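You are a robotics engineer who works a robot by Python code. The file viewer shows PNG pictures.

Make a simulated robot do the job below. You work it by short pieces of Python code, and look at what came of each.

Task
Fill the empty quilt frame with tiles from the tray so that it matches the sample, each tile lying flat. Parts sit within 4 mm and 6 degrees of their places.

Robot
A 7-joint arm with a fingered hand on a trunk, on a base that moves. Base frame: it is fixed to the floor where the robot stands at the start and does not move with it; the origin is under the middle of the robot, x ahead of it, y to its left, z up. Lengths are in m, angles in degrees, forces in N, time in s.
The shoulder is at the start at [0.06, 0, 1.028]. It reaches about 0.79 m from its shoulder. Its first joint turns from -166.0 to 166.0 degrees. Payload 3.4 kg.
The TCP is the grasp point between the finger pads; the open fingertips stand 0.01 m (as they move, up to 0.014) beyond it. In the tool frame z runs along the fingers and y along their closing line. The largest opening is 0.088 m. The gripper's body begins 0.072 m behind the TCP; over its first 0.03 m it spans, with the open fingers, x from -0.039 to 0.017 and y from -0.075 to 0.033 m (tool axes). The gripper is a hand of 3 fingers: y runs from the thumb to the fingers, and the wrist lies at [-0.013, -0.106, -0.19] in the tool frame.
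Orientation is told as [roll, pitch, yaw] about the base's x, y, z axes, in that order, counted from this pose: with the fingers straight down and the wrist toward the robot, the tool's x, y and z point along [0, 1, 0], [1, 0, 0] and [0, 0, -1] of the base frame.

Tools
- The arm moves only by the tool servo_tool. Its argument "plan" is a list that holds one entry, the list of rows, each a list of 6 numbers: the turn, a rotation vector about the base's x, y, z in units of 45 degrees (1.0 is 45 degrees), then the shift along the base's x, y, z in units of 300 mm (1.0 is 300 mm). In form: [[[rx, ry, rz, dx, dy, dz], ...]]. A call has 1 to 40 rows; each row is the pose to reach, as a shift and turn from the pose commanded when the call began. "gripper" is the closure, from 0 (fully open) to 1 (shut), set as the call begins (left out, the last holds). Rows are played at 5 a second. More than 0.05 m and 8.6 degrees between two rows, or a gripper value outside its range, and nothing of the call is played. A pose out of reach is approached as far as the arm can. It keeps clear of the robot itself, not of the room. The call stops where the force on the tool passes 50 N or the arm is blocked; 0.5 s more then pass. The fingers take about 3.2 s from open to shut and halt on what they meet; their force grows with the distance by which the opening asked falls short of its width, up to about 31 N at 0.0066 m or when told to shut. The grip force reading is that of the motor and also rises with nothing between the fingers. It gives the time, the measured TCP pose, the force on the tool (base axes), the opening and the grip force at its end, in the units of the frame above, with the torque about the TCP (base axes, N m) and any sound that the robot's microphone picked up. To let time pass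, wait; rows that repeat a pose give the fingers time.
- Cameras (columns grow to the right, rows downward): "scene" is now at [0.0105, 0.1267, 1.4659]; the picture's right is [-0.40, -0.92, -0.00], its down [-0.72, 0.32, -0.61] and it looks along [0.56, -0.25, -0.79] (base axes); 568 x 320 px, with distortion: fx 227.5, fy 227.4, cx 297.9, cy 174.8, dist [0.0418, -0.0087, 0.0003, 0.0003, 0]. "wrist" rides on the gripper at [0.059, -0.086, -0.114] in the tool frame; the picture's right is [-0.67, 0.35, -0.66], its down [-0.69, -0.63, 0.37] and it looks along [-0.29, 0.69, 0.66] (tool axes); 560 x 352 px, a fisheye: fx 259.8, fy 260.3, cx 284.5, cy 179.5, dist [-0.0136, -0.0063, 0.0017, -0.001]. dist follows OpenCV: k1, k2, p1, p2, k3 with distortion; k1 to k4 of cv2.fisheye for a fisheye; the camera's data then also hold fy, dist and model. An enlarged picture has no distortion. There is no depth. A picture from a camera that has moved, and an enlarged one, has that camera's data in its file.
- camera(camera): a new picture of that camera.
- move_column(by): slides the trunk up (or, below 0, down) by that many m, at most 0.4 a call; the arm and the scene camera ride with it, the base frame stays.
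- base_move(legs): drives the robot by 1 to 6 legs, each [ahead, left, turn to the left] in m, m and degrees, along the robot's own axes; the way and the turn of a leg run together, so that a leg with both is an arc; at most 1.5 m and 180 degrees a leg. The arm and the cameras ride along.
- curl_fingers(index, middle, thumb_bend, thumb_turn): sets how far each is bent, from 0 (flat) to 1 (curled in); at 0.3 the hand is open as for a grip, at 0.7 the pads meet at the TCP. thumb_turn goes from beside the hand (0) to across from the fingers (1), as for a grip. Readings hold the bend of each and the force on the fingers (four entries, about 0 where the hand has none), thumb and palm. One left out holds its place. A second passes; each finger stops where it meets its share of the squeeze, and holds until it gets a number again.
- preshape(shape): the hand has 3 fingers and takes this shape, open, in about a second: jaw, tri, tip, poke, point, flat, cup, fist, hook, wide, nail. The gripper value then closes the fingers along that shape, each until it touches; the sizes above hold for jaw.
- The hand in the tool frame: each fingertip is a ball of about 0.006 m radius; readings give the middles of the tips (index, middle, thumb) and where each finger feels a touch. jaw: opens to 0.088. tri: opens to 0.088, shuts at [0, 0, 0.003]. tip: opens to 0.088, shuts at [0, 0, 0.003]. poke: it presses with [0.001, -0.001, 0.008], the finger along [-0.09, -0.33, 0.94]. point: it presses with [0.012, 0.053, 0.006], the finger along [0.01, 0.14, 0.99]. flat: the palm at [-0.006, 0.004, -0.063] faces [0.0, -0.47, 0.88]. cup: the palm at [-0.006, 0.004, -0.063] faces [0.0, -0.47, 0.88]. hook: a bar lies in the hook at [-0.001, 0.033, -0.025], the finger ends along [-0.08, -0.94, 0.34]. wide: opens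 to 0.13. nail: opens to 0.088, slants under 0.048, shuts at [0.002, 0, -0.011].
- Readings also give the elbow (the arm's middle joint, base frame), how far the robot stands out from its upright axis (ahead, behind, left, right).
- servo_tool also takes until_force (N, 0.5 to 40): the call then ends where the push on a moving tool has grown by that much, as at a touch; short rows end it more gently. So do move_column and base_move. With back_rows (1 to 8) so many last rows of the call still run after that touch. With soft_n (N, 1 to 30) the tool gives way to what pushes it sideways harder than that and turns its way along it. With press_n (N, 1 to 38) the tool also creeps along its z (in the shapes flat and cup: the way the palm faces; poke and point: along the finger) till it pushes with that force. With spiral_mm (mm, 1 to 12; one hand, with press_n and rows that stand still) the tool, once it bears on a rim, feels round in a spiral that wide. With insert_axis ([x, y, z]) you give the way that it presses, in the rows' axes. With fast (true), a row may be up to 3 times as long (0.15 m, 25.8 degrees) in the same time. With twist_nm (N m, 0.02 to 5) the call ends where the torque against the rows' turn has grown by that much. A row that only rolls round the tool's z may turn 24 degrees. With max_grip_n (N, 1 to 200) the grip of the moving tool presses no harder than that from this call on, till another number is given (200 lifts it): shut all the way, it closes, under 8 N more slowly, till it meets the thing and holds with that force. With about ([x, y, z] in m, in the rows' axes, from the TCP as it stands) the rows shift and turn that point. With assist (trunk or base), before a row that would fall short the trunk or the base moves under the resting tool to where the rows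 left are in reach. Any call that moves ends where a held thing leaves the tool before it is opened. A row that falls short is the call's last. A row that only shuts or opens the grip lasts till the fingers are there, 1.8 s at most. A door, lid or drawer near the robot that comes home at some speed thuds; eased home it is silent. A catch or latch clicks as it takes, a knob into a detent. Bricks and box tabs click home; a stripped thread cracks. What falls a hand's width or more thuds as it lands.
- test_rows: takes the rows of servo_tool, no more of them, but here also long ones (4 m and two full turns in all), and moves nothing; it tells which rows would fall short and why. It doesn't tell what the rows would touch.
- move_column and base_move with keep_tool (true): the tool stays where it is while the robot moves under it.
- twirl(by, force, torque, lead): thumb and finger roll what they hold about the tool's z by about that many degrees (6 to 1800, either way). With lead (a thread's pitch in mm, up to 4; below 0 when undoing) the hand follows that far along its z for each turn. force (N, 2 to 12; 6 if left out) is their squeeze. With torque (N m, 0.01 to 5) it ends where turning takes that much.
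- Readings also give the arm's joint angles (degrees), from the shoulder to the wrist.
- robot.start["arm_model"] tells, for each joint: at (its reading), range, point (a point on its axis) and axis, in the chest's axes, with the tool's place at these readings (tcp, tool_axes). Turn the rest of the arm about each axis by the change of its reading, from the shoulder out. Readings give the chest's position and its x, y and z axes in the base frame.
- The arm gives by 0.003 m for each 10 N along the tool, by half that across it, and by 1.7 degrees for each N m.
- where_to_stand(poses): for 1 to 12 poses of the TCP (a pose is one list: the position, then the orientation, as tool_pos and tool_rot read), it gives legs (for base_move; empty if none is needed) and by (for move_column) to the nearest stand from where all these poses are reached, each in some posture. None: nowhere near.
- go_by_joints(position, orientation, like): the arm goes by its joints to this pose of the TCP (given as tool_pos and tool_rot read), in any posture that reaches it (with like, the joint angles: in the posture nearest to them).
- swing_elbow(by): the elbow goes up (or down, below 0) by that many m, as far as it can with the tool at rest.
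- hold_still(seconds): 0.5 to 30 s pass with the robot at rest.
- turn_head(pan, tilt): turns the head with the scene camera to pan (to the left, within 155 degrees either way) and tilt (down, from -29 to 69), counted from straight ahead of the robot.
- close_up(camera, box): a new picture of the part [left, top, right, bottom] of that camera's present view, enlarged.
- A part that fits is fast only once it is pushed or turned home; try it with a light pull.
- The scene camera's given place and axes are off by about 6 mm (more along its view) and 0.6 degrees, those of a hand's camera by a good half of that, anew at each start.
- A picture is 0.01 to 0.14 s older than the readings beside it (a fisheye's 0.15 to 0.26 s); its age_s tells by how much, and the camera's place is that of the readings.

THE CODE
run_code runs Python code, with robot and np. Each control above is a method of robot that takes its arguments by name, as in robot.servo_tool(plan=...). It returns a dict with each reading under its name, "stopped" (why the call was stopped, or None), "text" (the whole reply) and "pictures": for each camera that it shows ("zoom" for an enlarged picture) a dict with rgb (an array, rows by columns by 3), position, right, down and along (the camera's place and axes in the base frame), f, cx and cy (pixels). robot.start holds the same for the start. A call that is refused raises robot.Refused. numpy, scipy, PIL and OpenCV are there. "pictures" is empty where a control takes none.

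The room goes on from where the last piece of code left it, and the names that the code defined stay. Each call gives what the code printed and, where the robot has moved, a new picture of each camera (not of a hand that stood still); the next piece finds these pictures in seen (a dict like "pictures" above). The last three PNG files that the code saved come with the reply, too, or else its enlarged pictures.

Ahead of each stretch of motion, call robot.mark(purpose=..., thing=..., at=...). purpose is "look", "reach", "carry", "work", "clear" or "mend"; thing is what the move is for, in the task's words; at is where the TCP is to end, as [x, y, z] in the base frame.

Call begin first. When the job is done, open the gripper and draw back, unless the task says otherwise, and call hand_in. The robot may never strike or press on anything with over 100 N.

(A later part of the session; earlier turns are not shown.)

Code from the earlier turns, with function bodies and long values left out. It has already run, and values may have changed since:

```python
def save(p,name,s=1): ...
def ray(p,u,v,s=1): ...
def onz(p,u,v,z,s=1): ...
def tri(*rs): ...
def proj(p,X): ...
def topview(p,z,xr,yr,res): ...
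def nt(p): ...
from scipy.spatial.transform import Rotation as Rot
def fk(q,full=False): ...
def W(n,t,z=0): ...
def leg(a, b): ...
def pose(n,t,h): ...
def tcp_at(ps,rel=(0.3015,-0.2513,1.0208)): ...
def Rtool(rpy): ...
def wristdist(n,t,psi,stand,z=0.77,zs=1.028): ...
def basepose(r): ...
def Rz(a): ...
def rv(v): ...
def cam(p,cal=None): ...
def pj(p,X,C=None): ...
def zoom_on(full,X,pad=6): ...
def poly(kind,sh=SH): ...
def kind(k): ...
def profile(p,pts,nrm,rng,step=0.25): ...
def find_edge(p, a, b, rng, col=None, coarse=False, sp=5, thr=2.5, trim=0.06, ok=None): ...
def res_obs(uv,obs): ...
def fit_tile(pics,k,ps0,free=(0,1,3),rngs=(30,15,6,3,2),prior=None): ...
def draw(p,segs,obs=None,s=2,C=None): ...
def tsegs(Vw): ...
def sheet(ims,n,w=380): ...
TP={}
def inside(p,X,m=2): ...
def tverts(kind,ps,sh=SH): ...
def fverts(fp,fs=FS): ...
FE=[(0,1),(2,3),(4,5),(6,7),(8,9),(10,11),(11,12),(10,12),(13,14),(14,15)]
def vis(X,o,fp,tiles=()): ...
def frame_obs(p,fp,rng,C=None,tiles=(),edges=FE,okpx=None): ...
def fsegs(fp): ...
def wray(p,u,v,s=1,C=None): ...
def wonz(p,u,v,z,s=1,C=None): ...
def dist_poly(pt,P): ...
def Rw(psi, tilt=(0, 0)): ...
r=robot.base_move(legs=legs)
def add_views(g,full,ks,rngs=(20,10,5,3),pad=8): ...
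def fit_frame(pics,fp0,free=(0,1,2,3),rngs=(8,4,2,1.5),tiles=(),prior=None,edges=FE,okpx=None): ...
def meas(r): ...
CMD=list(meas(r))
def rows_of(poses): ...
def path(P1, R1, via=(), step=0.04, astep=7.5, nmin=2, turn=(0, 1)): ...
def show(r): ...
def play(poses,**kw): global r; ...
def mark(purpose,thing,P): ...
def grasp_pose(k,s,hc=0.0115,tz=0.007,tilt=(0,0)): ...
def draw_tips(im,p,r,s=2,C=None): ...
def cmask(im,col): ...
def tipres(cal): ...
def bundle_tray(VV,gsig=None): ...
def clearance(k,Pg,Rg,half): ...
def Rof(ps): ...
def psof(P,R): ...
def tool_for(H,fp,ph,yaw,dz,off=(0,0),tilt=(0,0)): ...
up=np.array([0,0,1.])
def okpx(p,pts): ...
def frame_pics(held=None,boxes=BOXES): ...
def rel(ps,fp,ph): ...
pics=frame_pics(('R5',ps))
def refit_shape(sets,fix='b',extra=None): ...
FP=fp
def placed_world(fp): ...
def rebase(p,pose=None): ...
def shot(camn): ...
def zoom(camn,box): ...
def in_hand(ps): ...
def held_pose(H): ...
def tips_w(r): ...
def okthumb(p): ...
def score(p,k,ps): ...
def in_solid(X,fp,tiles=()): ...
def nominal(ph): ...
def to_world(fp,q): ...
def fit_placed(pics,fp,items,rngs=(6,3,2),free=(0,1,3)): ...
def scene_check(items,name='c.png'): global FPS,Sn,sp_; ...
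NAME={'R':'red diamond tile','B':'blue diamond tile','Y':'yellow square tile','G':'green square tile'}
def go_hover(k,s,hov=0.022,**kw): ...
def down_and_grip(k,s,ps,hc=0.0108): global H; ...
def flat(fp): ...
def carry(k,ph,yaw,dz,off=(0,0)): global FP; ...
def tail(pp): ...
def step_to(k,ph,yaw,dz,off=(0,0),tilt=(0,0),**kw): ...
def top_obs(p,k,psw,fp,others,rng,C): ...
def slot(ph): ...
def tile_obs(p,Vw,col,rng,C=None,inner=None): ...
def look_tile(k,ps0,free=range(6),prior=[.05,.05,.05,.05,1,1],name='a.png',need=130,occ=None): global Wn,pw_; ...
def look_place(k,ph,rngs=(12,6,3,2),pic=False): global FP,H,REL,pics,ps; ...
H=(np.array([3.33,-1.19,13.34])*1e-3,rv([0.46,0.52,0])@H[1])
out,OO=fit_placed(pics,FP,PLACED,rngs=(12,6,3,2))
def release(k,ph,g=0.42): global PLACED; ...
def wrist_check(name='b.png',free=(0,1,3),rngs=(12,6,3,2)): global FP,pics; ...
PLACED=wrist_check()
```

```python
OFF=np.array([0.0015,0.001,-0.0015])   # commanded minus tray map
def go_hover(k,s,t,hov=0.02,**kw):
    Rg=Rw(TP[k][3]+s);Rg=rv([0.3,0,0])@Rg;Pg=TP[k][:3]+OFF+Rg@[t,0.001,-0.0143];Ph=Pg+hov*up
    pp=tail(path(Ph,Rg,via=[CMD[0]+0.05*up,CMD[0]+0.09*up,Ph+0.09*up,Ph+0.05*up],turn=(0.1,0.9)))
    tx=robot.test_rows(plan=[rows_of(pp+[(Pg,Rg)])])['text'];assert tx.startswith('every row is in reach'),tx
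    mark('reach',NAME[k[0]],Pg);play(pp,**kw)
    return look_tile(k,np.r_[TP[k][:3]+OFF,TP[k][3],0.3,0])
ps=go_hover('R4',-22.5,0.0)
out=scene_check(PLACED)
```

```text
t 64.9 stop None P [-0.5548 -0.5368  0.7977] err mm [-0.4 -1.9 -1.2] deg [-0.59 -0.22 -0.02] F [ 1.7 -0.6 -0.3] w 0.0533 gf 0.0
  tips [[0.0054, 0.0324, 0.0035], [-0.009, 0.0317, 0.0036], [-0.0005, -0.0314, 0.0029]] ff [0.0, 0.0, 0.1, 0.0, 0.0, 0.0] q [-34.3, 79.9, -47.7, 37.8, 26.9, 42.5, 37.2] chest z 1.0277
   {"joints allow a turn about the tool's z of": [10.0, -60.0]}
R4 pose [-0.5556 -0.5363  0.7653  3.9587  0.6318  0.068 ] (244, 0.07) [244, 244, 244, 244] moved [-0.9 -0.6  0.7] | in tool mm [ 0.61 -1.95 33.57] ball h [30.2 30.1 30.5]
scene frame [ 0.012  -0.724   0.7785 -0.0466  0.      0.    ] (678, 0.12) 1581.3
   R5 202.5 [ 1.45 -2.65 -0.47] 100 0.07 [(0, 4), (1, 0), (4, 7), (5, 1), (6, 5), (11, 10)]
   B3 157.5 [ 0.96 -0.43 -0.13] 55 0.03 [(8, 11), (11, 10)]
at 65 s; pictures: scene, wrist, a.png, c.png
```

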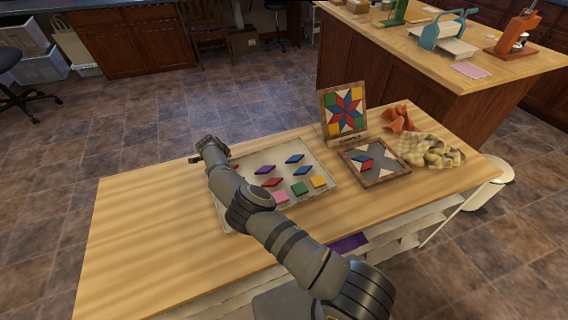

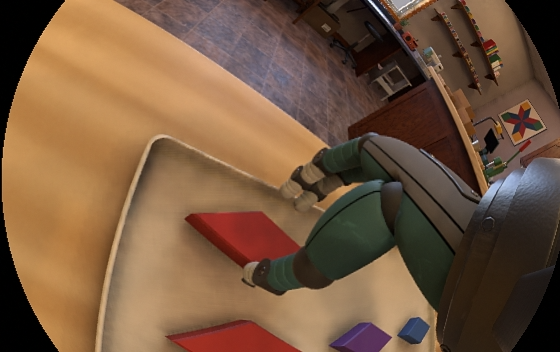

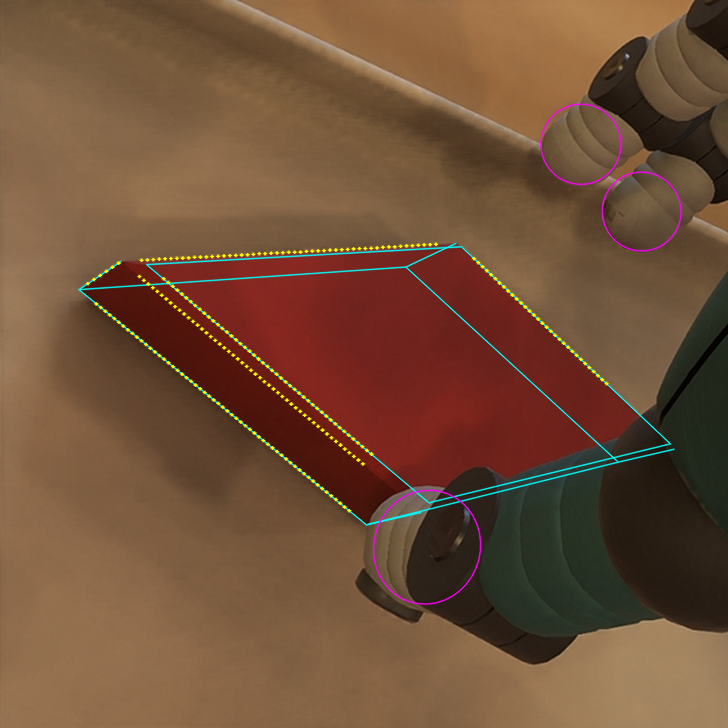

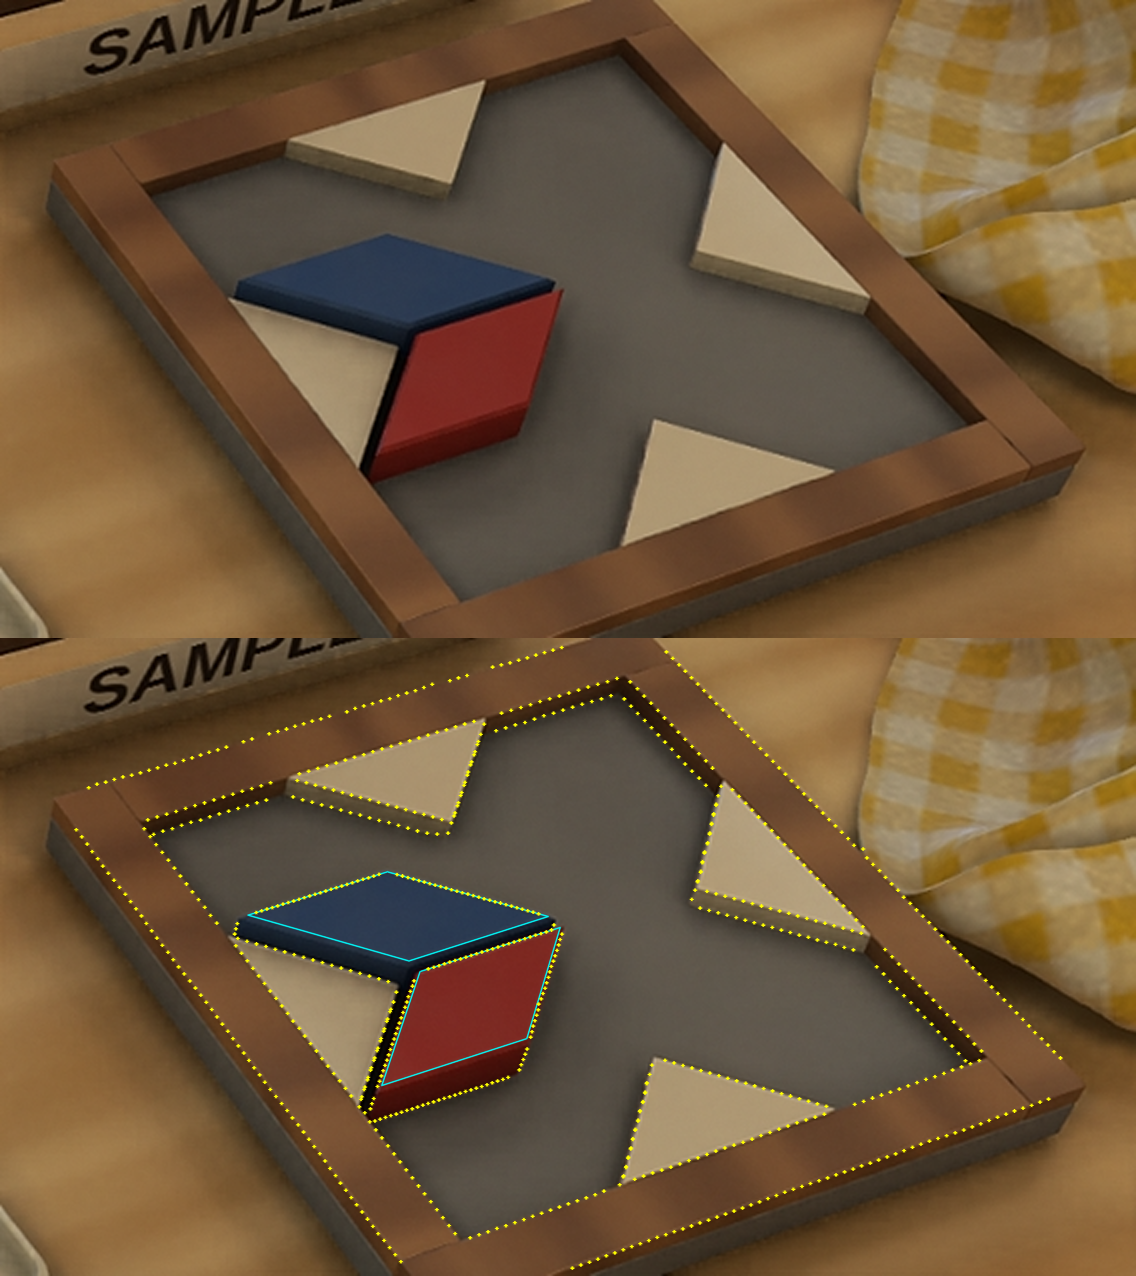

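```python
def down_and_grip(k,s,t,ps,zt=0.0145,f=6):
    global H
    R=Rof(ps)@Rw(s);P=ps[:3]+R@[t,0.001,-zt]
    play(path(P,R,via=[P+0.016*up,P+0.01*up],step=0.009))
    a=look_tile(k,ps);H=in_hand(a);e=H[0]-[-t,-0.001,zt];print('grasp error mm',(e*1e3).round(1))
    assert abs(e[0])<0.0018 and abs(e[1])<0.0035 and -0.001<e[2]<0.005
    play([tuple(CMD)],gripper=1.0,max_grip_n=f)
    assert r['finger forces'][4]>3
    H=(np.array([H[0][0],-0.001,zt]),H[1])
def flat(fp): return np.r_[fp[:4],0.3,0.0]
down_and_grip('R4',-22.5,-0.0003,ps)
carry('R4',112.5,-67.5,0.012,off=(0.003,0.0035))
```

```text
t 66.0 stop None P [-0.5559 -0.5366  0.7793] err mm [-0.9 -1.  -0.5] deg [-0.03  0.15 -0.26] F [-0.4 -0.5  0. ] w 0.0533 gf 0.1
  tips [[0.0054, 0.0324, 0.0035], [-0.009, 0.0317, 0.0036], [-0.0005, -0.0314, 0.0029]] ff [0.1, 0.1, 0.0, 0.0, 0.0, 0.0] q [-35.0, 81.3, -47.4, 39.2, 26.9, 39.5, 38.2] chest z 1.0277
   {"joints allow a turn about the tool's z of": [10.0, -60.0]}
R4 pose [-0.5551 -0.536   0.7631  4.1054  0.3539 -0.0599] (213, 0.08) [215, 201, 201, 149] moved [ 0.6  0.3 -2.2] | in tool mm [-0.14 -0.54 16.69] ball h [13.5 13.4 13.5]
grasp error mm [-0.4  0.5  2.2]
t 67.7 stop None P [-0.5558 -0.5367  0.7792] err mm [-0.8 -1.  -0.6] deg [-0.06  0.06 -0.26] F [-0.  -0.9  0.8] w 0.0291 gf 6.1
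  tips [[0.0053, 0.0177, 0.004], [-0.0086, 0.0176, 0.0041], [-0.0001, -0.0256, 0.0027]] ff [3.2, 3.1, 0.0, 0.0, 6.3, 0.2] q [-35.0, 81.4, -47.4, 39.2, 26.9, 39.5, 38.2] chest z 1.0277
   {'mean force': [-0.08, -0.03, 0.03], 'touch': [[0.0053, 0.014, 0.0028], [-0.0087, 0.0148, 0.004], [-0.0005, -0.0214, 0.0028]], "joints allow a turn about the tool's z of": [10.0, -60.0]}
t 72.7 stop None P [ 0.     -0.678   0.8024] err mm [-1.4 -1.6 -1. ] deg [-0.31  0.12 -0.05] F [0.2 0.1 0.3] w 0.0286 gf 6.2
  tips [[0.0053, 0.0177, 0.004], [-0.0086, 0.0176, 0.0041], [-0.0001, -0.0256, 0.0027]] ff [3.3, 3.1, 0.0, 0.0, 6.4, 0.0] q [11.3, 82.5, -61.2, 41.0, 32.0, 52.8, 56.6] chest z 1.0267
   {'touch': [[0.0049, 0.0138, 0.0032], [-0.0095, 0.0142, 0.0038], [-0.0002, -0.0213, 0.0032]], "joints allow a turn about the tool's z of": [10.0, -100.0]}
 frame [ 0.0154 -0.7233  0.7762  0.103   0.2319 -0.1986] (1424, 0.28) change [-0.32  0.81  0.73  0.2  -0.07 -0.2 ]
R4 pose [ -0.0021  -0.6761   0.7887 -70.4749   0.8134  -0.0296] (200, 0.07) [135, 198, 198, 198] moved [-2.6  0.3 -0.2] | in tool mm [ 0.15 -3.59 14.66] ball h [10.8 10.6 11.9]
 slip [ 0.29 -2.59  0.16] [-0.03  0.5   2.88]
 REL [ 0.95  3.03 11.22 -3.08  0.58  0.17]
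at 73 s; pictures: scene, wrist, a.png
```

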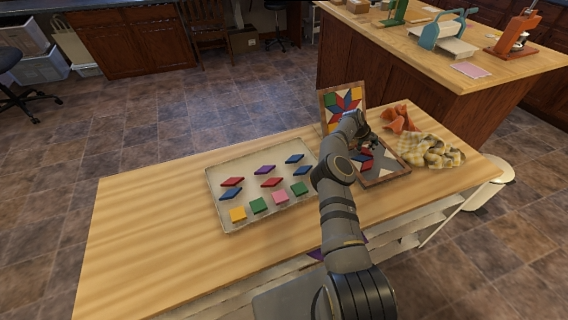

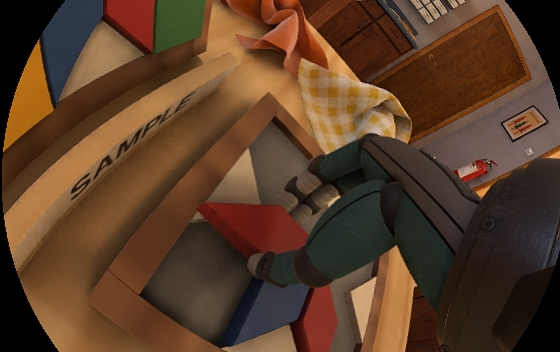

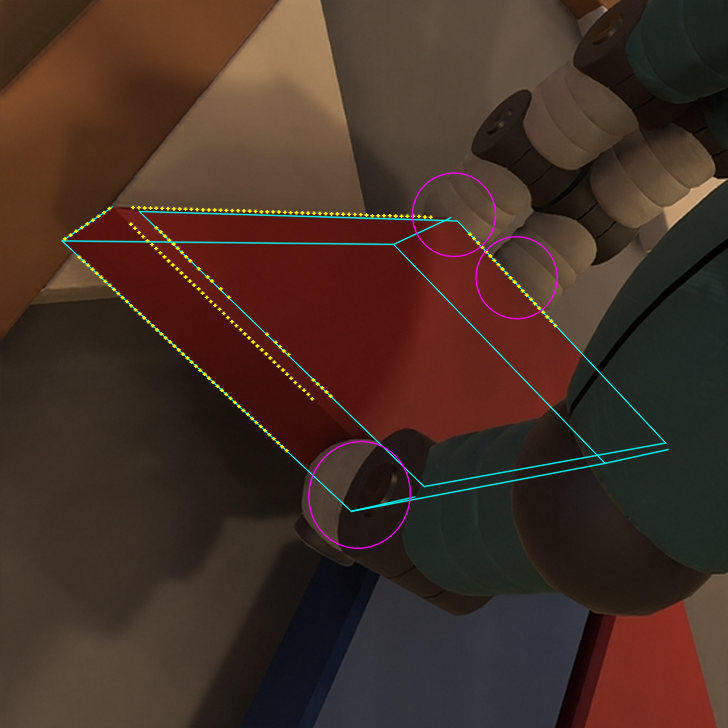

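```python
def step_to(k,ph,yaw,dz,off=(0,0),tilt=(0,0),step=0.005,look=True,**kw):
    P1,R1=tool_for(H,FP,ph,yaw,dz,off,tilt);d=P1-CMD[0];w=Rot.from_matrix(R1@CMD[1].T).as_rotvec(degrees=True)
    print('step mm',(d*1e3).round(2),'deg',w.round(2));assert np.linalg.norm(d[:2])<0.012 and np.linalg.norm(w)<5+np.linalg.norm(tilt)
    pp=path(P1,R1,via=[P1-0.9*d[2]*up],step=step,astep=2) if np.linalg.norm(d)>0.003 or np.linalg.norm(w)>1.5 else [(P1,R1)]
    play(tail(pp),**kw)
    if look: look_place(k,ph)
step_to('R4',112.5,-67.5,0.0095,off=(0.0004,0.0))
out,OO=fit_placed(pics,FP,PLACED,rngs=(12,6,3,2))
```

```text
step mm [-0.58 -2.69 -1.72] deg [-0.59 -0.2   3.08]
t 73.5 stop None P [-0.0018 -0.6805  0.8012] err mm [-2.7 -1.5 -0.4] deg [-0.04  0.5  -0.23] F [ 0.2 -0.5 -1.2] w 0.0286 gf 6.2
  tips [[0.0053, 0.0177, 0.004], [-0.0086, 0.0176, 0.0041], [-0.0001, -0.0256, 0.0027]] ff [3.3, 3.0, 0.0, 0.1, 6.4, 0.0] q [9.9, 80.9, -59.8, 45.3, 32.3, 49.4, 52.1] chest z 1.0267
   {'touch': [[0.0051, 0.0153, 0.0028], [-0.0094, 0.0145, 0.0036], [-0.0003, -0.0224, 0.003]], "joints allow a turn about the tool's z of": [10.0, -90.0]}
 frame [ 0.0169 -0.7238  0.776   0.2576  0.1588 -0.492 ] (1408, 0.33) change [ 1.54 -0.48 -0.17  0.15 -0.07 -0.29]
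Traceback (most recent call last):
  File "code58", line 8, in <module>
    step_to('R4',112.5,-67.5,0.0095,off=(0.0004,0.0))
    ~~~~~~~^^^^^^^^^^^^^^^^^^^^^^^^^^^^^^^^^^^^^^^^^^
  File "code58", line 7, in step_to
    if look: look_place(k,ph)
             ~~~~~~~~~~^^^^^^
  File "code52", line 50, in look_place
    print(' frame',fp,q,'change',((fp-FP)*[1e3,1e3,1e3,1,1,1]).round(2));assert q[1]<0.3 and q[0]>500,'poor frame fit';FP=fp
                                                                                ^^^^^^^^^^^^^^^^^^^^^
AssertionError: poor frame fit
at 74 s; pictures: scene, wrist, b.png
```

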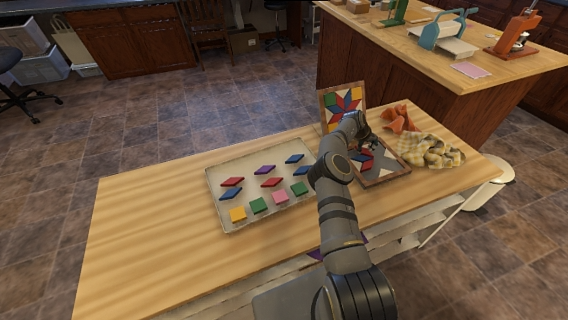

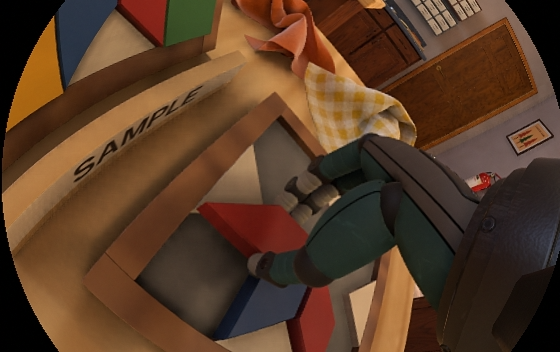

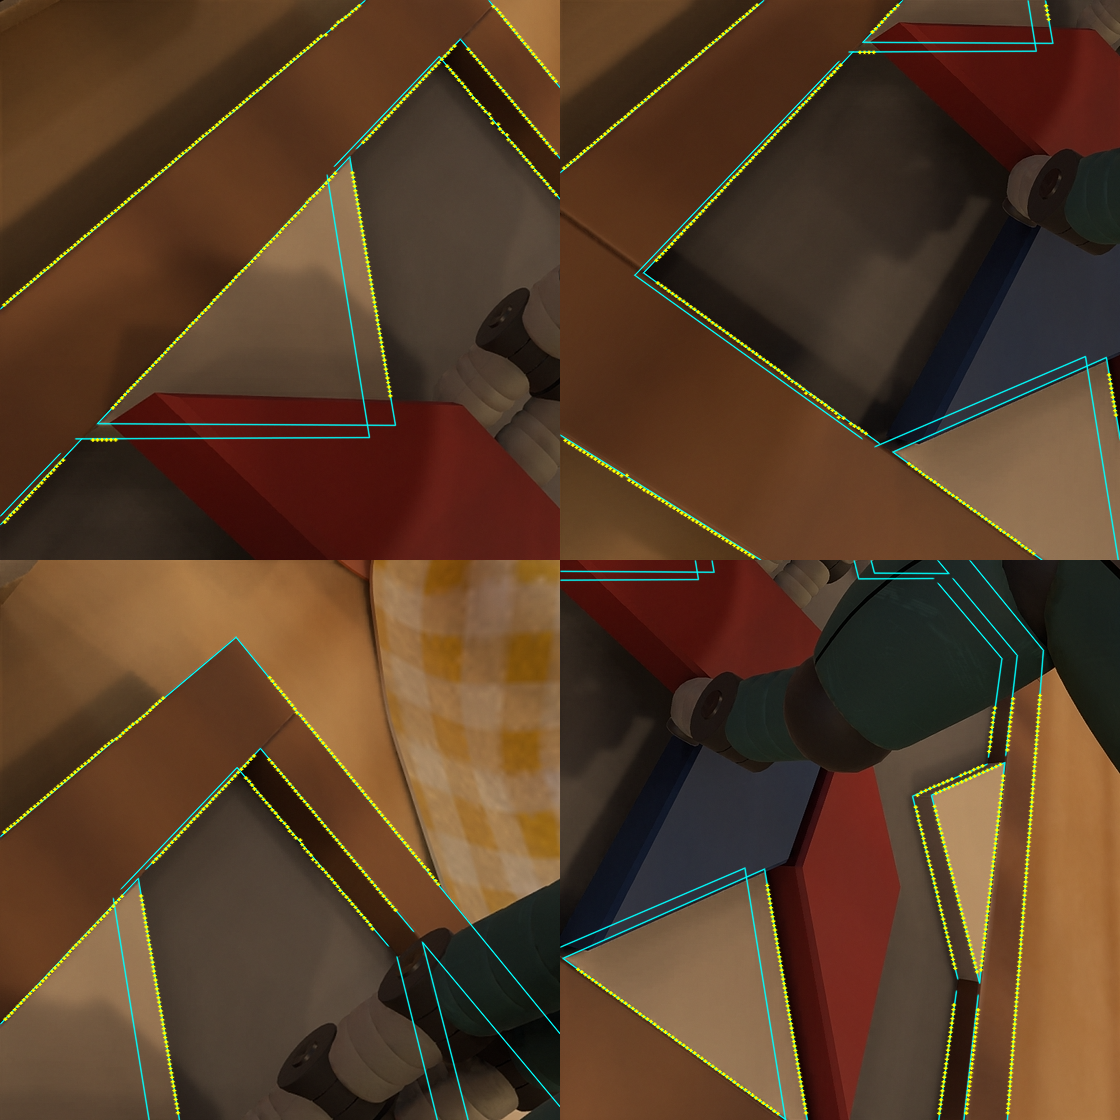

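```python
for edges in (FE,FE[1:],[(10,11),(11,12),(10,12),(13,14),(14,15),(2,3),(4,5)]):
    fp,O,q=fit_frame(pics,np.array([0.0169,-0.7238,0.776,0.2576,0.1588,-0.492]),free=range(6),rngs=(3,2),okpx=okpx,tiles=placed_world(FP),prior=[.01,.01,.01,.01,2,2],edges=edges)
    print(fp*[1e3,1e3,1e3,1,1,1],q);out,OO=fit_placed(pics,fp,PLACED,rngs=(8,4,3,2))
```

```text
[  16.9563 -723.7688  775.9789    0.2562    0.1521   -0.5031] (1410, 0.32)
   R5 202.5 [ 1.42 -2.41 -0.44] 353 0.04 [(6, 7), (7, 4), (9, 8), (10, 9), (10, 11), (11, 8)]
   B3 157.5 [ 0.83 -0.23 -0.07] 608 0.07 [(0, 3), (4, 0), (5, 4), (7, 4), (10, 9), (11, 8)]
[  17.0174 -723.8696  775.8588    0.2564    0.1057   -0.5535] (970, 0.16)
   R5 202.5 [ 1.43 -2.46 -0.41] 353 0.04 [(6, 7), (7, 4), (9, 8), (10, 9), (10, 11), (11, 8)]
   B3 157.5 [ 0.81 -0.24 -0.06] 607 0.06 [(0, 3), (4, 0), (5, 4), (7, 4), (10, 9), (11, 8)]
[  17.0182 -723.8733  775.8769    0.2538    0.0838   -0.5635] (852, 0.14)
   R5 202.5 [ 1.43 -2.45 -0.41] 353 0.04 [(6, 7), (7, 4), (9, 8), (10, 9), (10, 11), (11, 8)]
   B3 157.5 [ 0.81 -0.25 -0.05] 610 0.06 [(0, 3), (4, 0), (5, 4), (7, 4), (10, 9), (11, 8)]
at 74 s; pictures: none, as the robot has not moved
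```

```python
def fit_frame_w(pics,fp0,rngs=(12,6,3)):
    top=[(0,1),(2,3),(4,5),(10,11),(11,12),(10,12)]
    fp,O,q=fit_frame(pics,fp0,free=(0,1,2,3),rngs=rngs,okpx=okpx,tiles=placed_world(fp0),edges=top)
    fp,O,q=fit_frame(pics,fp,free=range(6),rngs=(4,3),okpx=okpx,tiles=placed_world(fp),prior=[.01,.01,.01,.01,2,2])
    if sum(len(o[2]) for OO in O for o in OO if o[0]%16)>600:
        fp,O,q=fit_frame(pics,fp,free=range(6),rngs=(2,),okpx=okpx,tiles=placed_world(fp),prior=[1,1,1,1,5,5],edges=FE[1:])
    print(' frame',fp,q,'change',((fp-fp0)*[1e3,1e3,1e3,1,1,1]).round(2));return fp,O,q
def look_place(k,ph,rngs=(12,6,3,2),pic=False):
    global ps,FP,H,pics,REL
    pics=frame_pics((k,held_pose(H)));fp,O,q=fit_frame_w(pics,FP,rngs[:-1])
    if pic or q[1]>0.4: save(sheet([draw(p,fsegs(fp),o,1) for p,o in zip(pics,O)],2,560),'b.png')
    assert q[1]<=0.4 and q[0]>400,'poor frame fit';FP=fp
    ps=look_tile(k,held_pose(H),prior=[.1,.3,.3,.05,.3,.3],occ=(FP,placed_world(FP)));H2=in_hand(ps)
    print(' slip',((H2[0]-H[0])*1e3).round(2),Rot.from_matrix(H2[1]@H[1].T).as_rotvec(degrees=True).round(2));H=H2
    REL=rel(ps,fp,ph);print(' REL',REL)
look_place('R4',112.5)
```

```text
frame [ 0.017  -0.7239  0.7759  0.2554  0.1088 -0.5482] (970, 0.15) change [ 1.61 -0.59 -0.3   0.15 -0.12 -0.35]
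R4 pose [ -0.0026  -0.6791   0.7869 -67.3826   0.3495  -0.2143] (195, 0.06) [192, 192, 192, 192] moved [ 0.1  0.  -0.1] | in tool mm [ 0.19 -3.51 14.74] ball h [10.9 10.8 11.9]
 slip [0.03 0.08 0.08] [-0.02  0.12 -0.01]
 REL [-0.94  0.65  9.93 -0.14  0.24  0.33]
at 74 s; pictures: a.png
```

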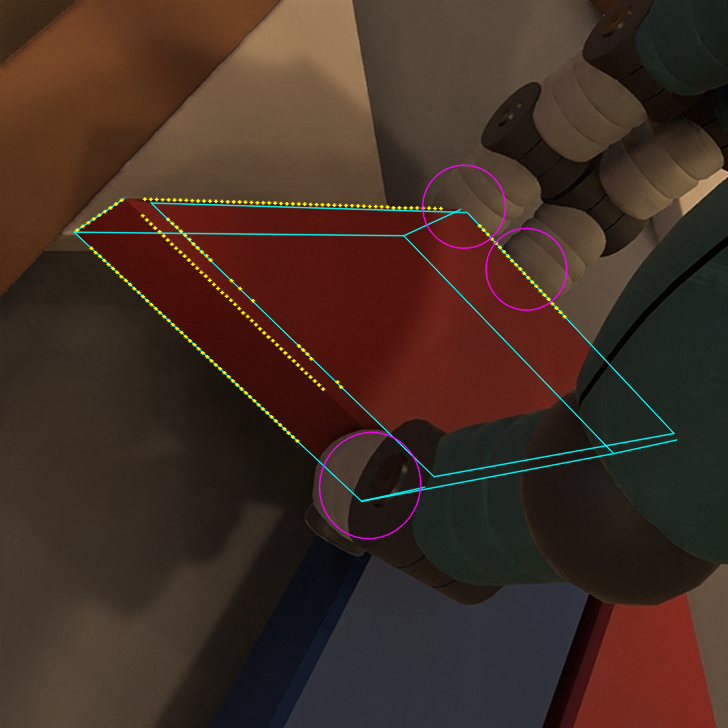

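```python
step_to('R4',112.5,-67.5,0.001,off=(0.0,-0.0001),until_force=4)
out,OO=fit_placed(pics,FP,PLACED,rngs=(12,6,3,2))
```

```text
step mm [ 0.94 -0.66 -8.9 ] deg [-0.24 -0.33  0.14]
t 74.6 stop None P [-0.0003 -0.6812  0.7934] err mm [-2.1 -1.5  0.7] deg [ 0.02  0.33 -0.37] F [ 0.1 -0.1  0.2] w 0.0286 gf 5.9
  tips [[0.0053, 0.0177, 0.004], [-0.0086, 0.0176, 0.0041], [-0.0001, -0.0256, 0.0027]] ff [3.2, 3.0, 0.0, 0.0, 6.4, 0.0] q [9.8, 81.9, -59.9, 45.3, 32.1, 48.5, 52.7] chest z 1.0267
   {'touch': [[0.0052, 0.0139, 0.0032], [-0.009, 0.0139, 0.0038], [0.0001, -0.0218, 0.0034]], "joints allow a turn about the tool's z of": [10.0, -90.0]}
 frame [ 0.0172 -0.7235  0.7747  0.2877  0.0512 -0.3963] (958, 0.15) change [ 0.16  0.4  -1.2   0.03 -0.06  0.15]
R4 pose [ -0.0015  -0.6798   0.7779 -67.2662  -0.0586  -0.5152] (212, 0.08) [212, 212, 212, 212] moved [ 0. -0. -0.] | in tool mm [ 0.15 -3.48 14.78] ball h [11.  11.  11.8]
 slip [-0.04  0.03  0.04] [ 0.04 -0.17  0.02]
 REL [-0.1  -0.52  2.15 -0.05 -0.11 -0.12]
   R5 202.5 [ 1.42 -2.44 -0.43] 362 0.04 [(6, 7), (7, 4), (9, 8), (10, 9), (10, 11), (11, 8)]
   B3 157.5 [ 0.63 -0.41  0.05] 609 0.08 [(0, 3), (4, 0), (5, 4), (7, 4), (10, 9), (11, 8)]
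at 75 s; pictures: scene, wrist, a.png
```

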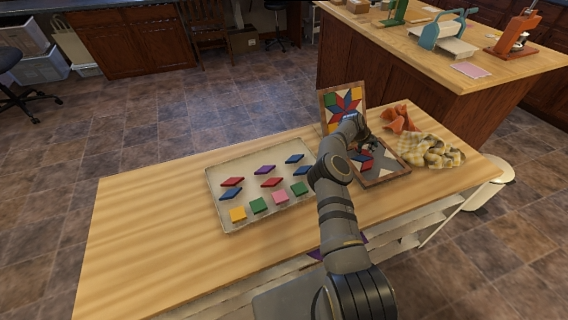

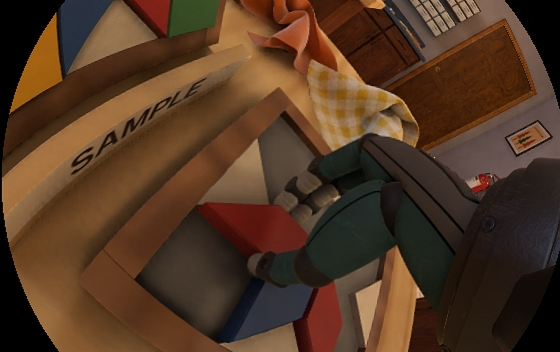

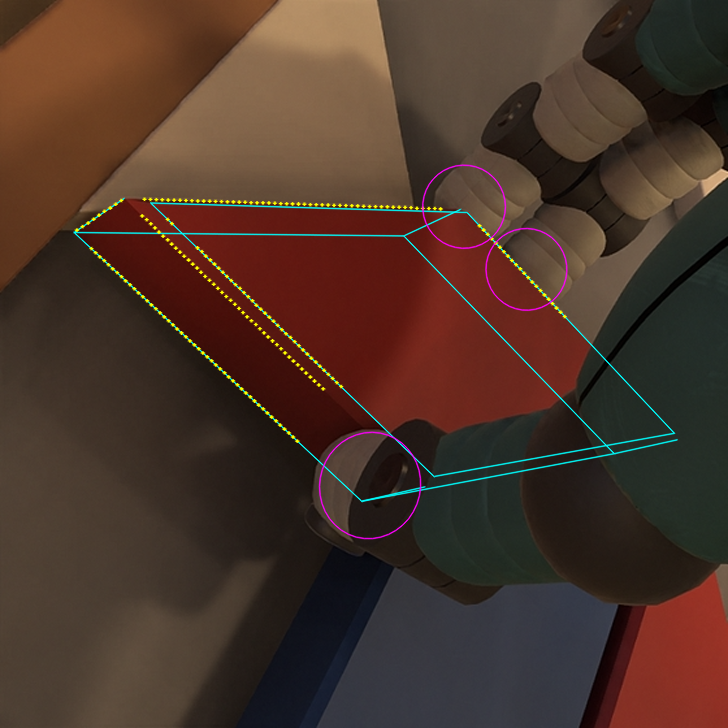

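```python
PLACED=out
release('R4',112.5,0.44)
PLACED=wrist_check()
assert abs(PLACED[-1][2]-nominal(112.5))[:2].max()<0.002
ps=go_hover('B4',22.5,0.0018)
out=scene_check(PLACED)
```

```text
t 76.0 stop None P [-0.0001 -0.6812  0.7933] err mm [-1.8 -1.5  0.6] deg [-0.07  0.22 -0.37] F [-0.3 -0.3 -0.9] w 0.051 gf 0.1
  tips [[0.005, 0.0296, 0.0029], [-0.0104, 0.0313, 0.0032], [0.0002, -0.0319, 0.0025]] ff [0.0, 0.1, 0.0, 0.0, 0.0, 0.0] q [9.9, 81.9, -59.9, 45.2, 32.1, 48.6, 52.7] chest z 1.0267
   {'mean force': [0.06, -0.06, -0.06], "joints allow a turn about the tool's z of": [10.0, -90.0]}
 frame [ 0.017  -0.7236  0.775   0.2987  0.1085 -0.3838] (1381, 0.3) change [-0.18 -0.14  0.31  0.01  0.06  0.01]
   R5 202.5 [ 1.41 -2.38 -0.46] 363 0.04 [(6, 7), (7, 4), (9, 8), (10, 9), (10, 11), (11, 8)]
   B3 157.5 [ 0.45 -0.76 -0.28] 608 0.07 [(0, 3), (4, 0), (5, 4), (7, 4), (10, 9), (11, 8)]
   R4 112.5 [-0.02 -0.65 -0.22] 763 0.15 [(0, 4), (1, 0), (4, 5), (4, 7), (8, 9), (11, 10)]
t 81.6 stop None P [-0.5698 -0.6642  0.7998] err mm [-1.7 -0.9  0.9] deg [-0.14 -0.38  0.08] F [-1.  -0.4  0. ] w 0.0498 gf 0.1
  tips [[0.005, 0.0296, 0.0029], [-0.0104, 0.0313, 0.0032], [0.0001, -0.0306, 0.0039]] ff [0.0, 0.0, 0.0, 0.1, 0.1, 0.1] q [-2.5, 44.2, 14.5, 93.6, 29.1, 10.7, -53.7] chest z 1.0278
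   {"joints allow a turn about the tool's z of": [130.0, -80.0]}
B4 pose [-0.566  -0.6642  0.7641 13.4667  0.3698  0.2531] (263, 0.09) [70, 254, 254, 254] moved [ 0.  -1.3 -0.5] | in tool mm [-1.01 -2.13 34.75] ball h [32.  31.7 30.7]
scene frame [ 0.0121 -0.7241  0.7784 -0.0457  0.      0.    ] (639, 0.12) 1581.3
   R5 202.5 [ 1.45 -2.65 -0.44] 101 0.08 [(0, 4), (1, 0), (4, 7), (5, 1), (6, 5), (11, 10)]
   B3 157.5 [ 0.62 -0.94 -0.22] 53 0.04 [(8, 11), (11, 10)]
   R4 112.5 [ 0.06 -0.9  -0.16] 71 0.04 [(0, 4), (1, 0), (8, 11), (11, 10)]
at 82 s; pictures: scene, wrist, b.png, a.png, c.png
```

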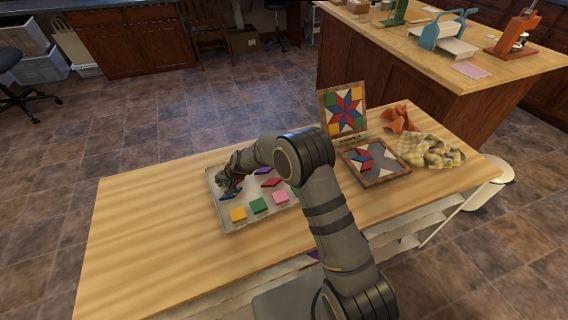

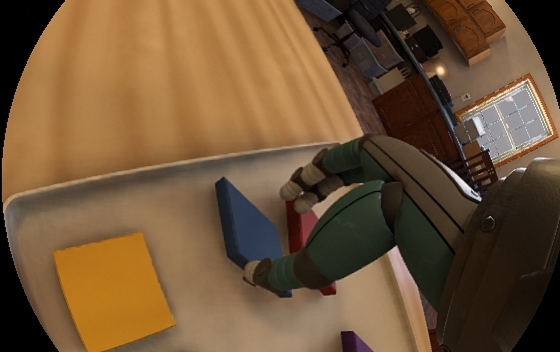

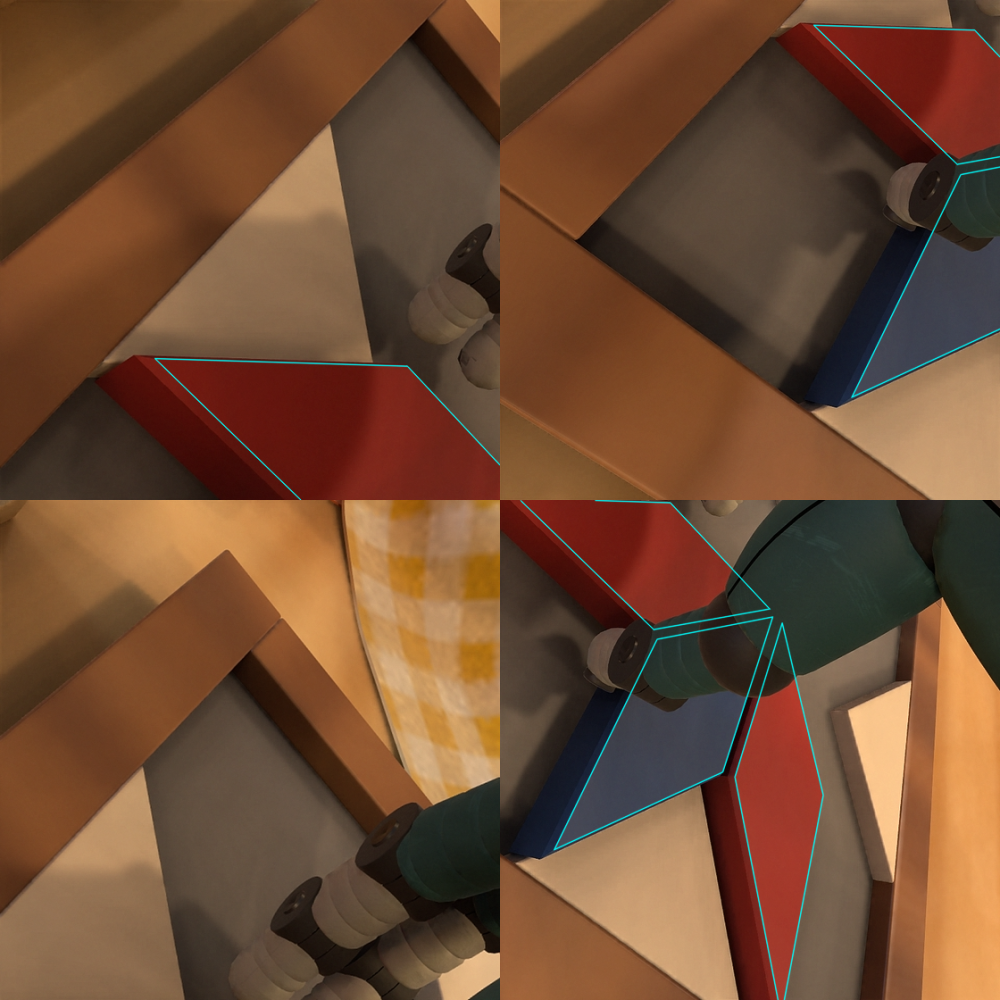

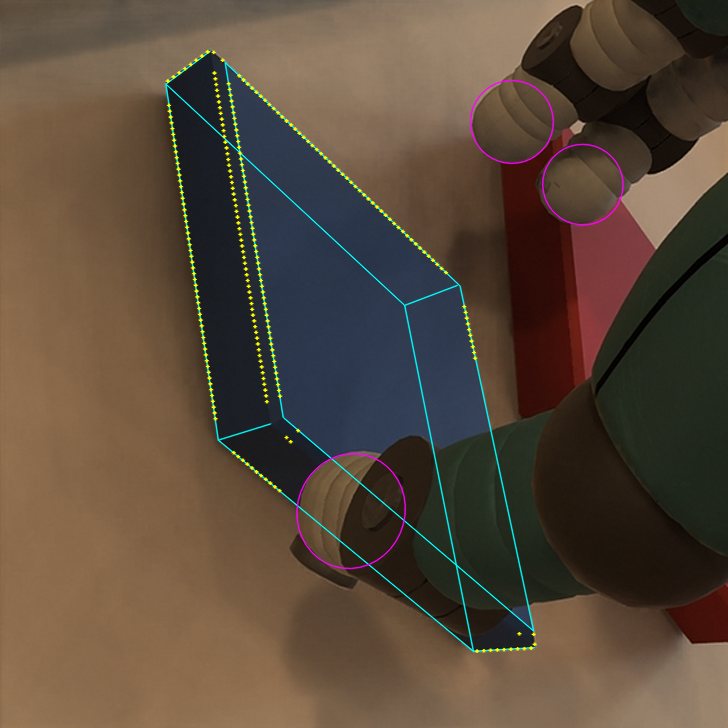

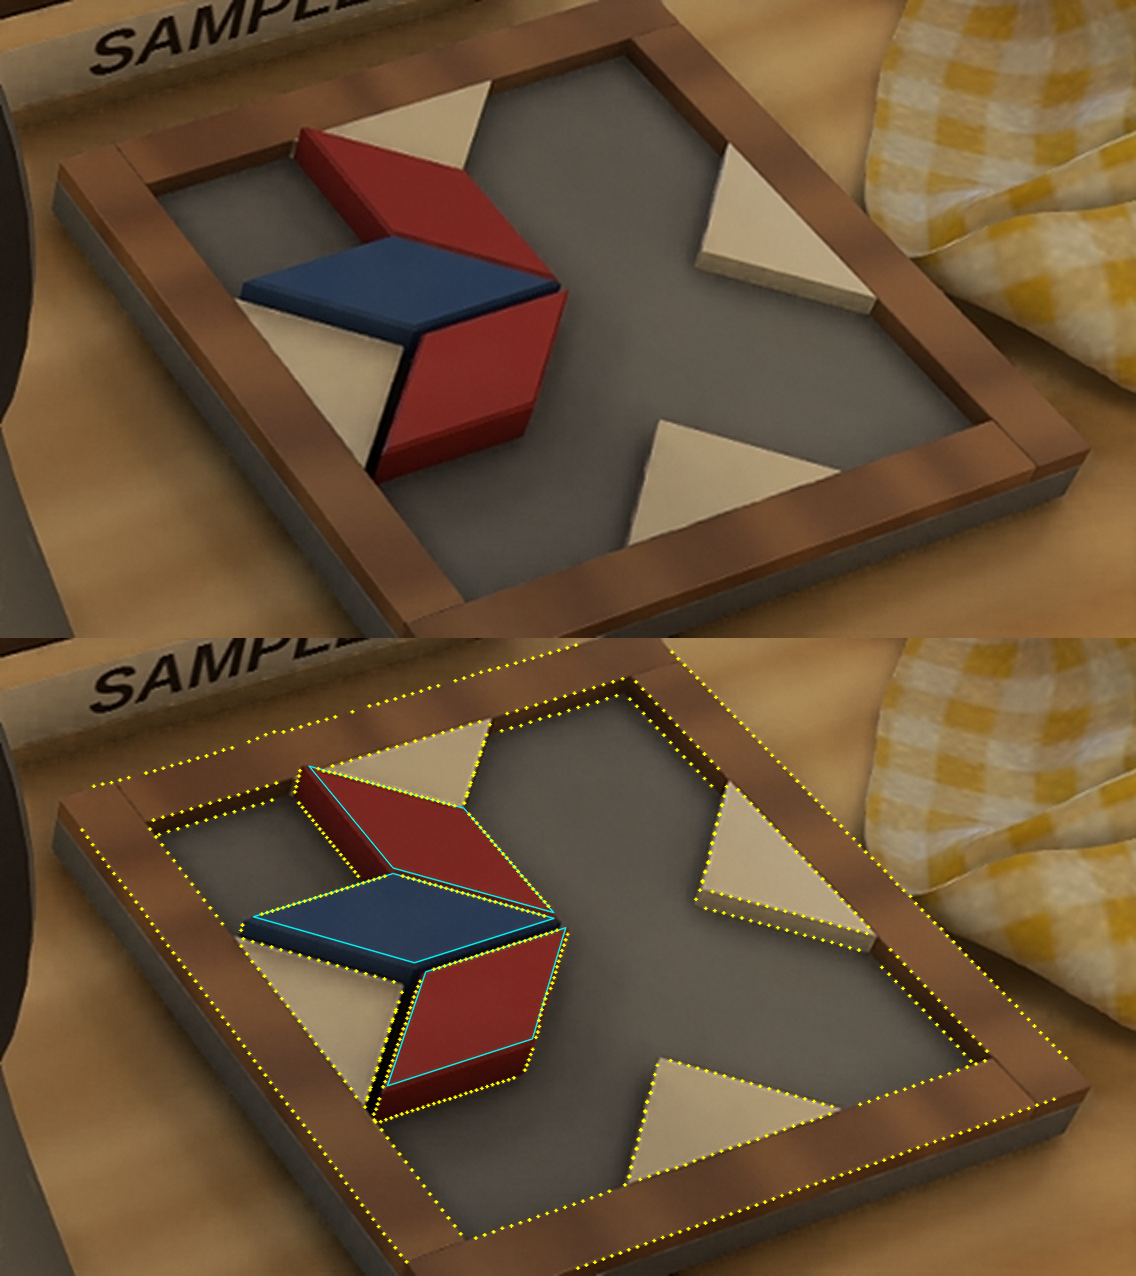

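```python
def down_and_grip(k,s,t,ps,zt=0.0145,f=6):
    global H
    R=Rof(ps)@Rw(s);P=ps[:3]+R@[t,0.001,-zt]
    play(path(P,R,via=[P+0.016*up,P+0.01*up],step=0.009))
    a=look_tile(k,ps);H=in_hand(a);e=H[0]-[-t,-0.001,zt];print('grasp error mm',(e*1e3).round(1))
    assert abs(e[0])<(0.0015 if kind(k)=='d' else 0.004) and abs(e[1])<0.0035 and -0.001<e[2]<0.005
    grip(zt,f)
def grip(zt=0.0145,f=6):
    global H
    play([tuple(CMD)],gripper=1.0,max_grip_n=f)
    assert r['finger forces'][4]>3
    T=np.array(r['fingertips']);H=(np.array([H[0][0],(T[0,1]+T[1,1])/4+T[2,1]/2,zt]),H[1])
down_and_grip('B4',22.5,0.002,ps)
carry('B4',247.5,-112.5,0.012,off=(0.0045,-0.0045))
```

```text
t 82.9 stop None P [-0.5704 -0.6661  0.7784] err mm [-2.3 -1.5 -0.3] deg [-0.07 -0.16 -0.17] F [-0.  -0.1 -0.2] w 0.0498 gf 0.0
  tips [[0.005, 0.0296, 0.0029], [-0.0104, 0.0313, 0.0032], [0.0001, -0.0306, 0.0039]] ff [0.0, 0.1, 0.0, 0.0, 0.0, 0.0] q [-0.1, 47.6, 17.5, 93.7, 29.0, 7.1, -55.6] chest z 1.0278
   {"joints allow a turn about the tool's z of": [120.0, -80.0]}
B4 pose [-0.5661 -0.6647  0.7649 13.7135  0.2052  0.0967] (257, 0.09) [248, 248, 248, 248] moved [-0.2 -0.5  0.7] | in tool mm [-1.55 -1.33 13.76] ball h [11.1 10.8  9.6]
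grasp error mm [ 0.4 -0.3 -0.7]
t 84.4 stop None P [-0.5704 -0.6664  0.7783] err mm [-2.3 -1.7 -0.4] deg [-0.13 -0.08 -0.17] F [ 0.3 -0.4 -0.6] w 0.0317 gf 6.6
  tips [[0.0049, 0.0205, 0.0034], [-0.01, 0.0215, 0.002], [0.0012, -0.0244, 0.0024]] ff [3.5, 1.9, 0.0, 0.0, 5.4, 0.0] q [-0.1, 47.6, 17.5, 93.7, 29.0, 7.2, -55.6] chest z 1.0278
   {'mean force': [-0.1, 0.2, -0.14], 'touch': [[0.0056, 0.0156, 0.0034], [-0.0092, 0.0175, 0.0032], [0.0003, -0.02, 0.0024]], "joints allow a turn about the tool's z of": [120.0, -80.0]}
t 89.8 stop None P [ 0.004  -0.7709  0.8041] err mm [-1.1  0.2  1.7] deg [0.07 0.23 0.05] F [-1.  -0.6 -0.5] w 0.0313 gf 5.6
  tips [[0.0049, 0.0205, 0.0034], [-0.01, 0.0215, 0.002], [0.0006, -0.0238, 0.0031]] ff [3.7, 1.7, 0.1, 0.0, 5.5, 0.1] q [-0.9, 71.3, -62.5, 79.6, 43.2, 34.7, 35.1] chest z 1.0264
   {'touch': [[0.005, 0.0158, 0.0024], [-0.0091, 0.0159, 0.0024], [0.0001, -0.0202, 0.0036]], "joints allow a turn about the tool's z of": [50.0, -120.0]}
 frame [ 0.0151 -0.725   0.7734  0.0988  0.0265 -0.3249] (930, 0.18) change [-1.85 -1.43 -1.56 -0.2  -0.27 -0.32]
B4 pose [   0.0036   -0.7725    0.7889 -112.0384   -0.2905    0.2812] (235, 0.09) [219, 218, 219, 219] moved [ 0.2 -0.   1. ] | in tool mm [-1.57 -1.5  13.55] ball h [10.3 11.6 10.4]
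 slip [-0.02  0.2  -0.95] [ 0.28 -0.59 -0.16]
 REL [ 6.8  -3.2  14.35  0.36 -0.32  0.61]
at 90 s; pictures: scene, wrist, a.png
```

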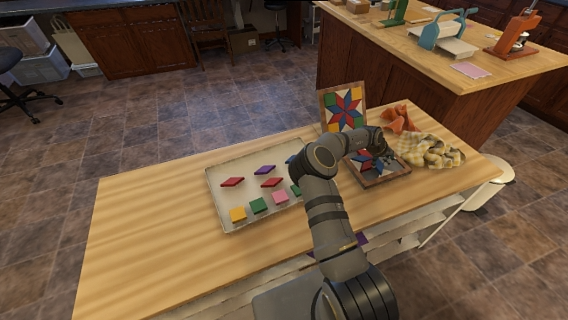

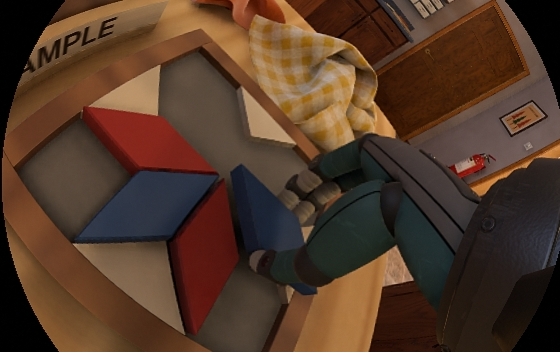

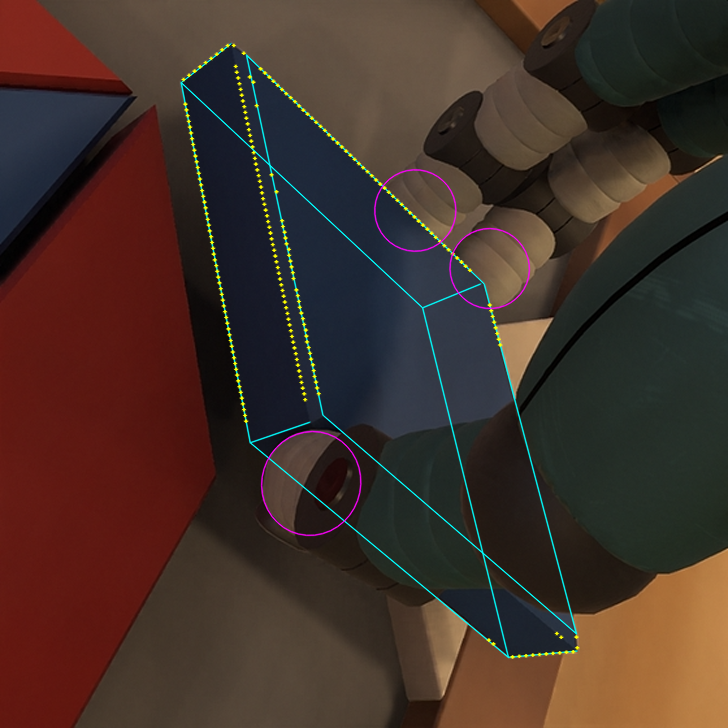

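```python
def slide_to(k,ph,yaw,dz,off0,off1,step=0.0035,**kw):
    P0,R0_=tool_for(H,FP,ph,yaw,dz,off0);P1,R1=tool_for(H,FP,ph,yaw,dz,off1)
    w=Rot.from_matrix(R1@CMD[1].T).as_rotvec(degrees=True);print('via',((P0-CMD[0])*1e3).round(1),'end',((P1-CMD[0])*1e3).round(1),w.round(2))
    assert np.linalg.norm(P1-CMD[0])<0.02 and np.linalg.norm(w)<6
    play(tail(path(P1,R1,via=[P0,P0,P0],step=step,astep=2,turn=(0,0.5))),**kw);look_place(k,ph)
slide_to('B4',247.5,-112.5,0.0105,(0.004,-0.004),(0.0,0.0002),until_force=4)
out,OO=fit_placed(pics,FP,PLACED,rngs=(16,8,4,3,2))
```

```text
via [-2.9 -0.9 -3.8] end [-6.9  3.3 -3.9] [ 0.32 -0.61 -0.36]
t 91.4 stop None P [-0.0031 -0.7687  0.7986] err mm [-1.3 -1.   0. ] deg [ 0.05  0.13 -0.18] F [0.6 0.8 0.5] w 0.0313 gf 6.3
  tips [[0.0049, 0.0205, 0.0034], [-0.01, 0.0215, 0.002], [0.0006, -0.0238, 0.0031]] ff [3.7, 1.8, 0.0, 0.0, 5.5, 0.0] q [-2.7, 72.0, -62.7, 80.8, 43.3, 33.8, 36.9] chest z 1.0264
   {'touch': [[0.0043, 0.0163, 0.0032], [-0.0096, 0.0152, 0.0027], [0.0008, -0.0195, 0.0039]], "joints allow a turn about the tool's z of": [50.0, -130.0]}
 frame [ 0.016  -0.7247  0.7755  0.1132 -0.0051 -0.3193] (871, 0.22) change [ 0.91  0.35  2.05  0.01 -0.03  0.01]
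B4 pose [  -0.0034   -0.769     0.7852 -112.1278    0.3433   -0.4183] (181, 0.08) [173, 173, 173, 173] moved [-0.2  0.1  0.2] | in tool mm [-1.46 -1.69 13.36] ball h [10.4 11.6 10. ]
 slip [ 0.11 -0.18 -0.18] [-0.09  0.32 -0.27]
 REL [-1.11 -0.04  8.61  0.26  0.35 -0.1 ]
   R5 202.5 [ 1.8  -0.81  0.3 ] 502 0.13 [(0, 3), (5, 4), (7, 4), (10, 11)]
   B3 157.5 [ 0.71 -1.01 -0.33] 570 0.2 [(4, 7), (5, 1), (6, 5), (7, 6), (8, 9), (9, 10)]
   R4 112.5 [ 0.21 -0.81 -0.27] 227 0.04 [(9, 10), (11, 10)]
at 91 s; pictures: scene, wrist, a.png
```

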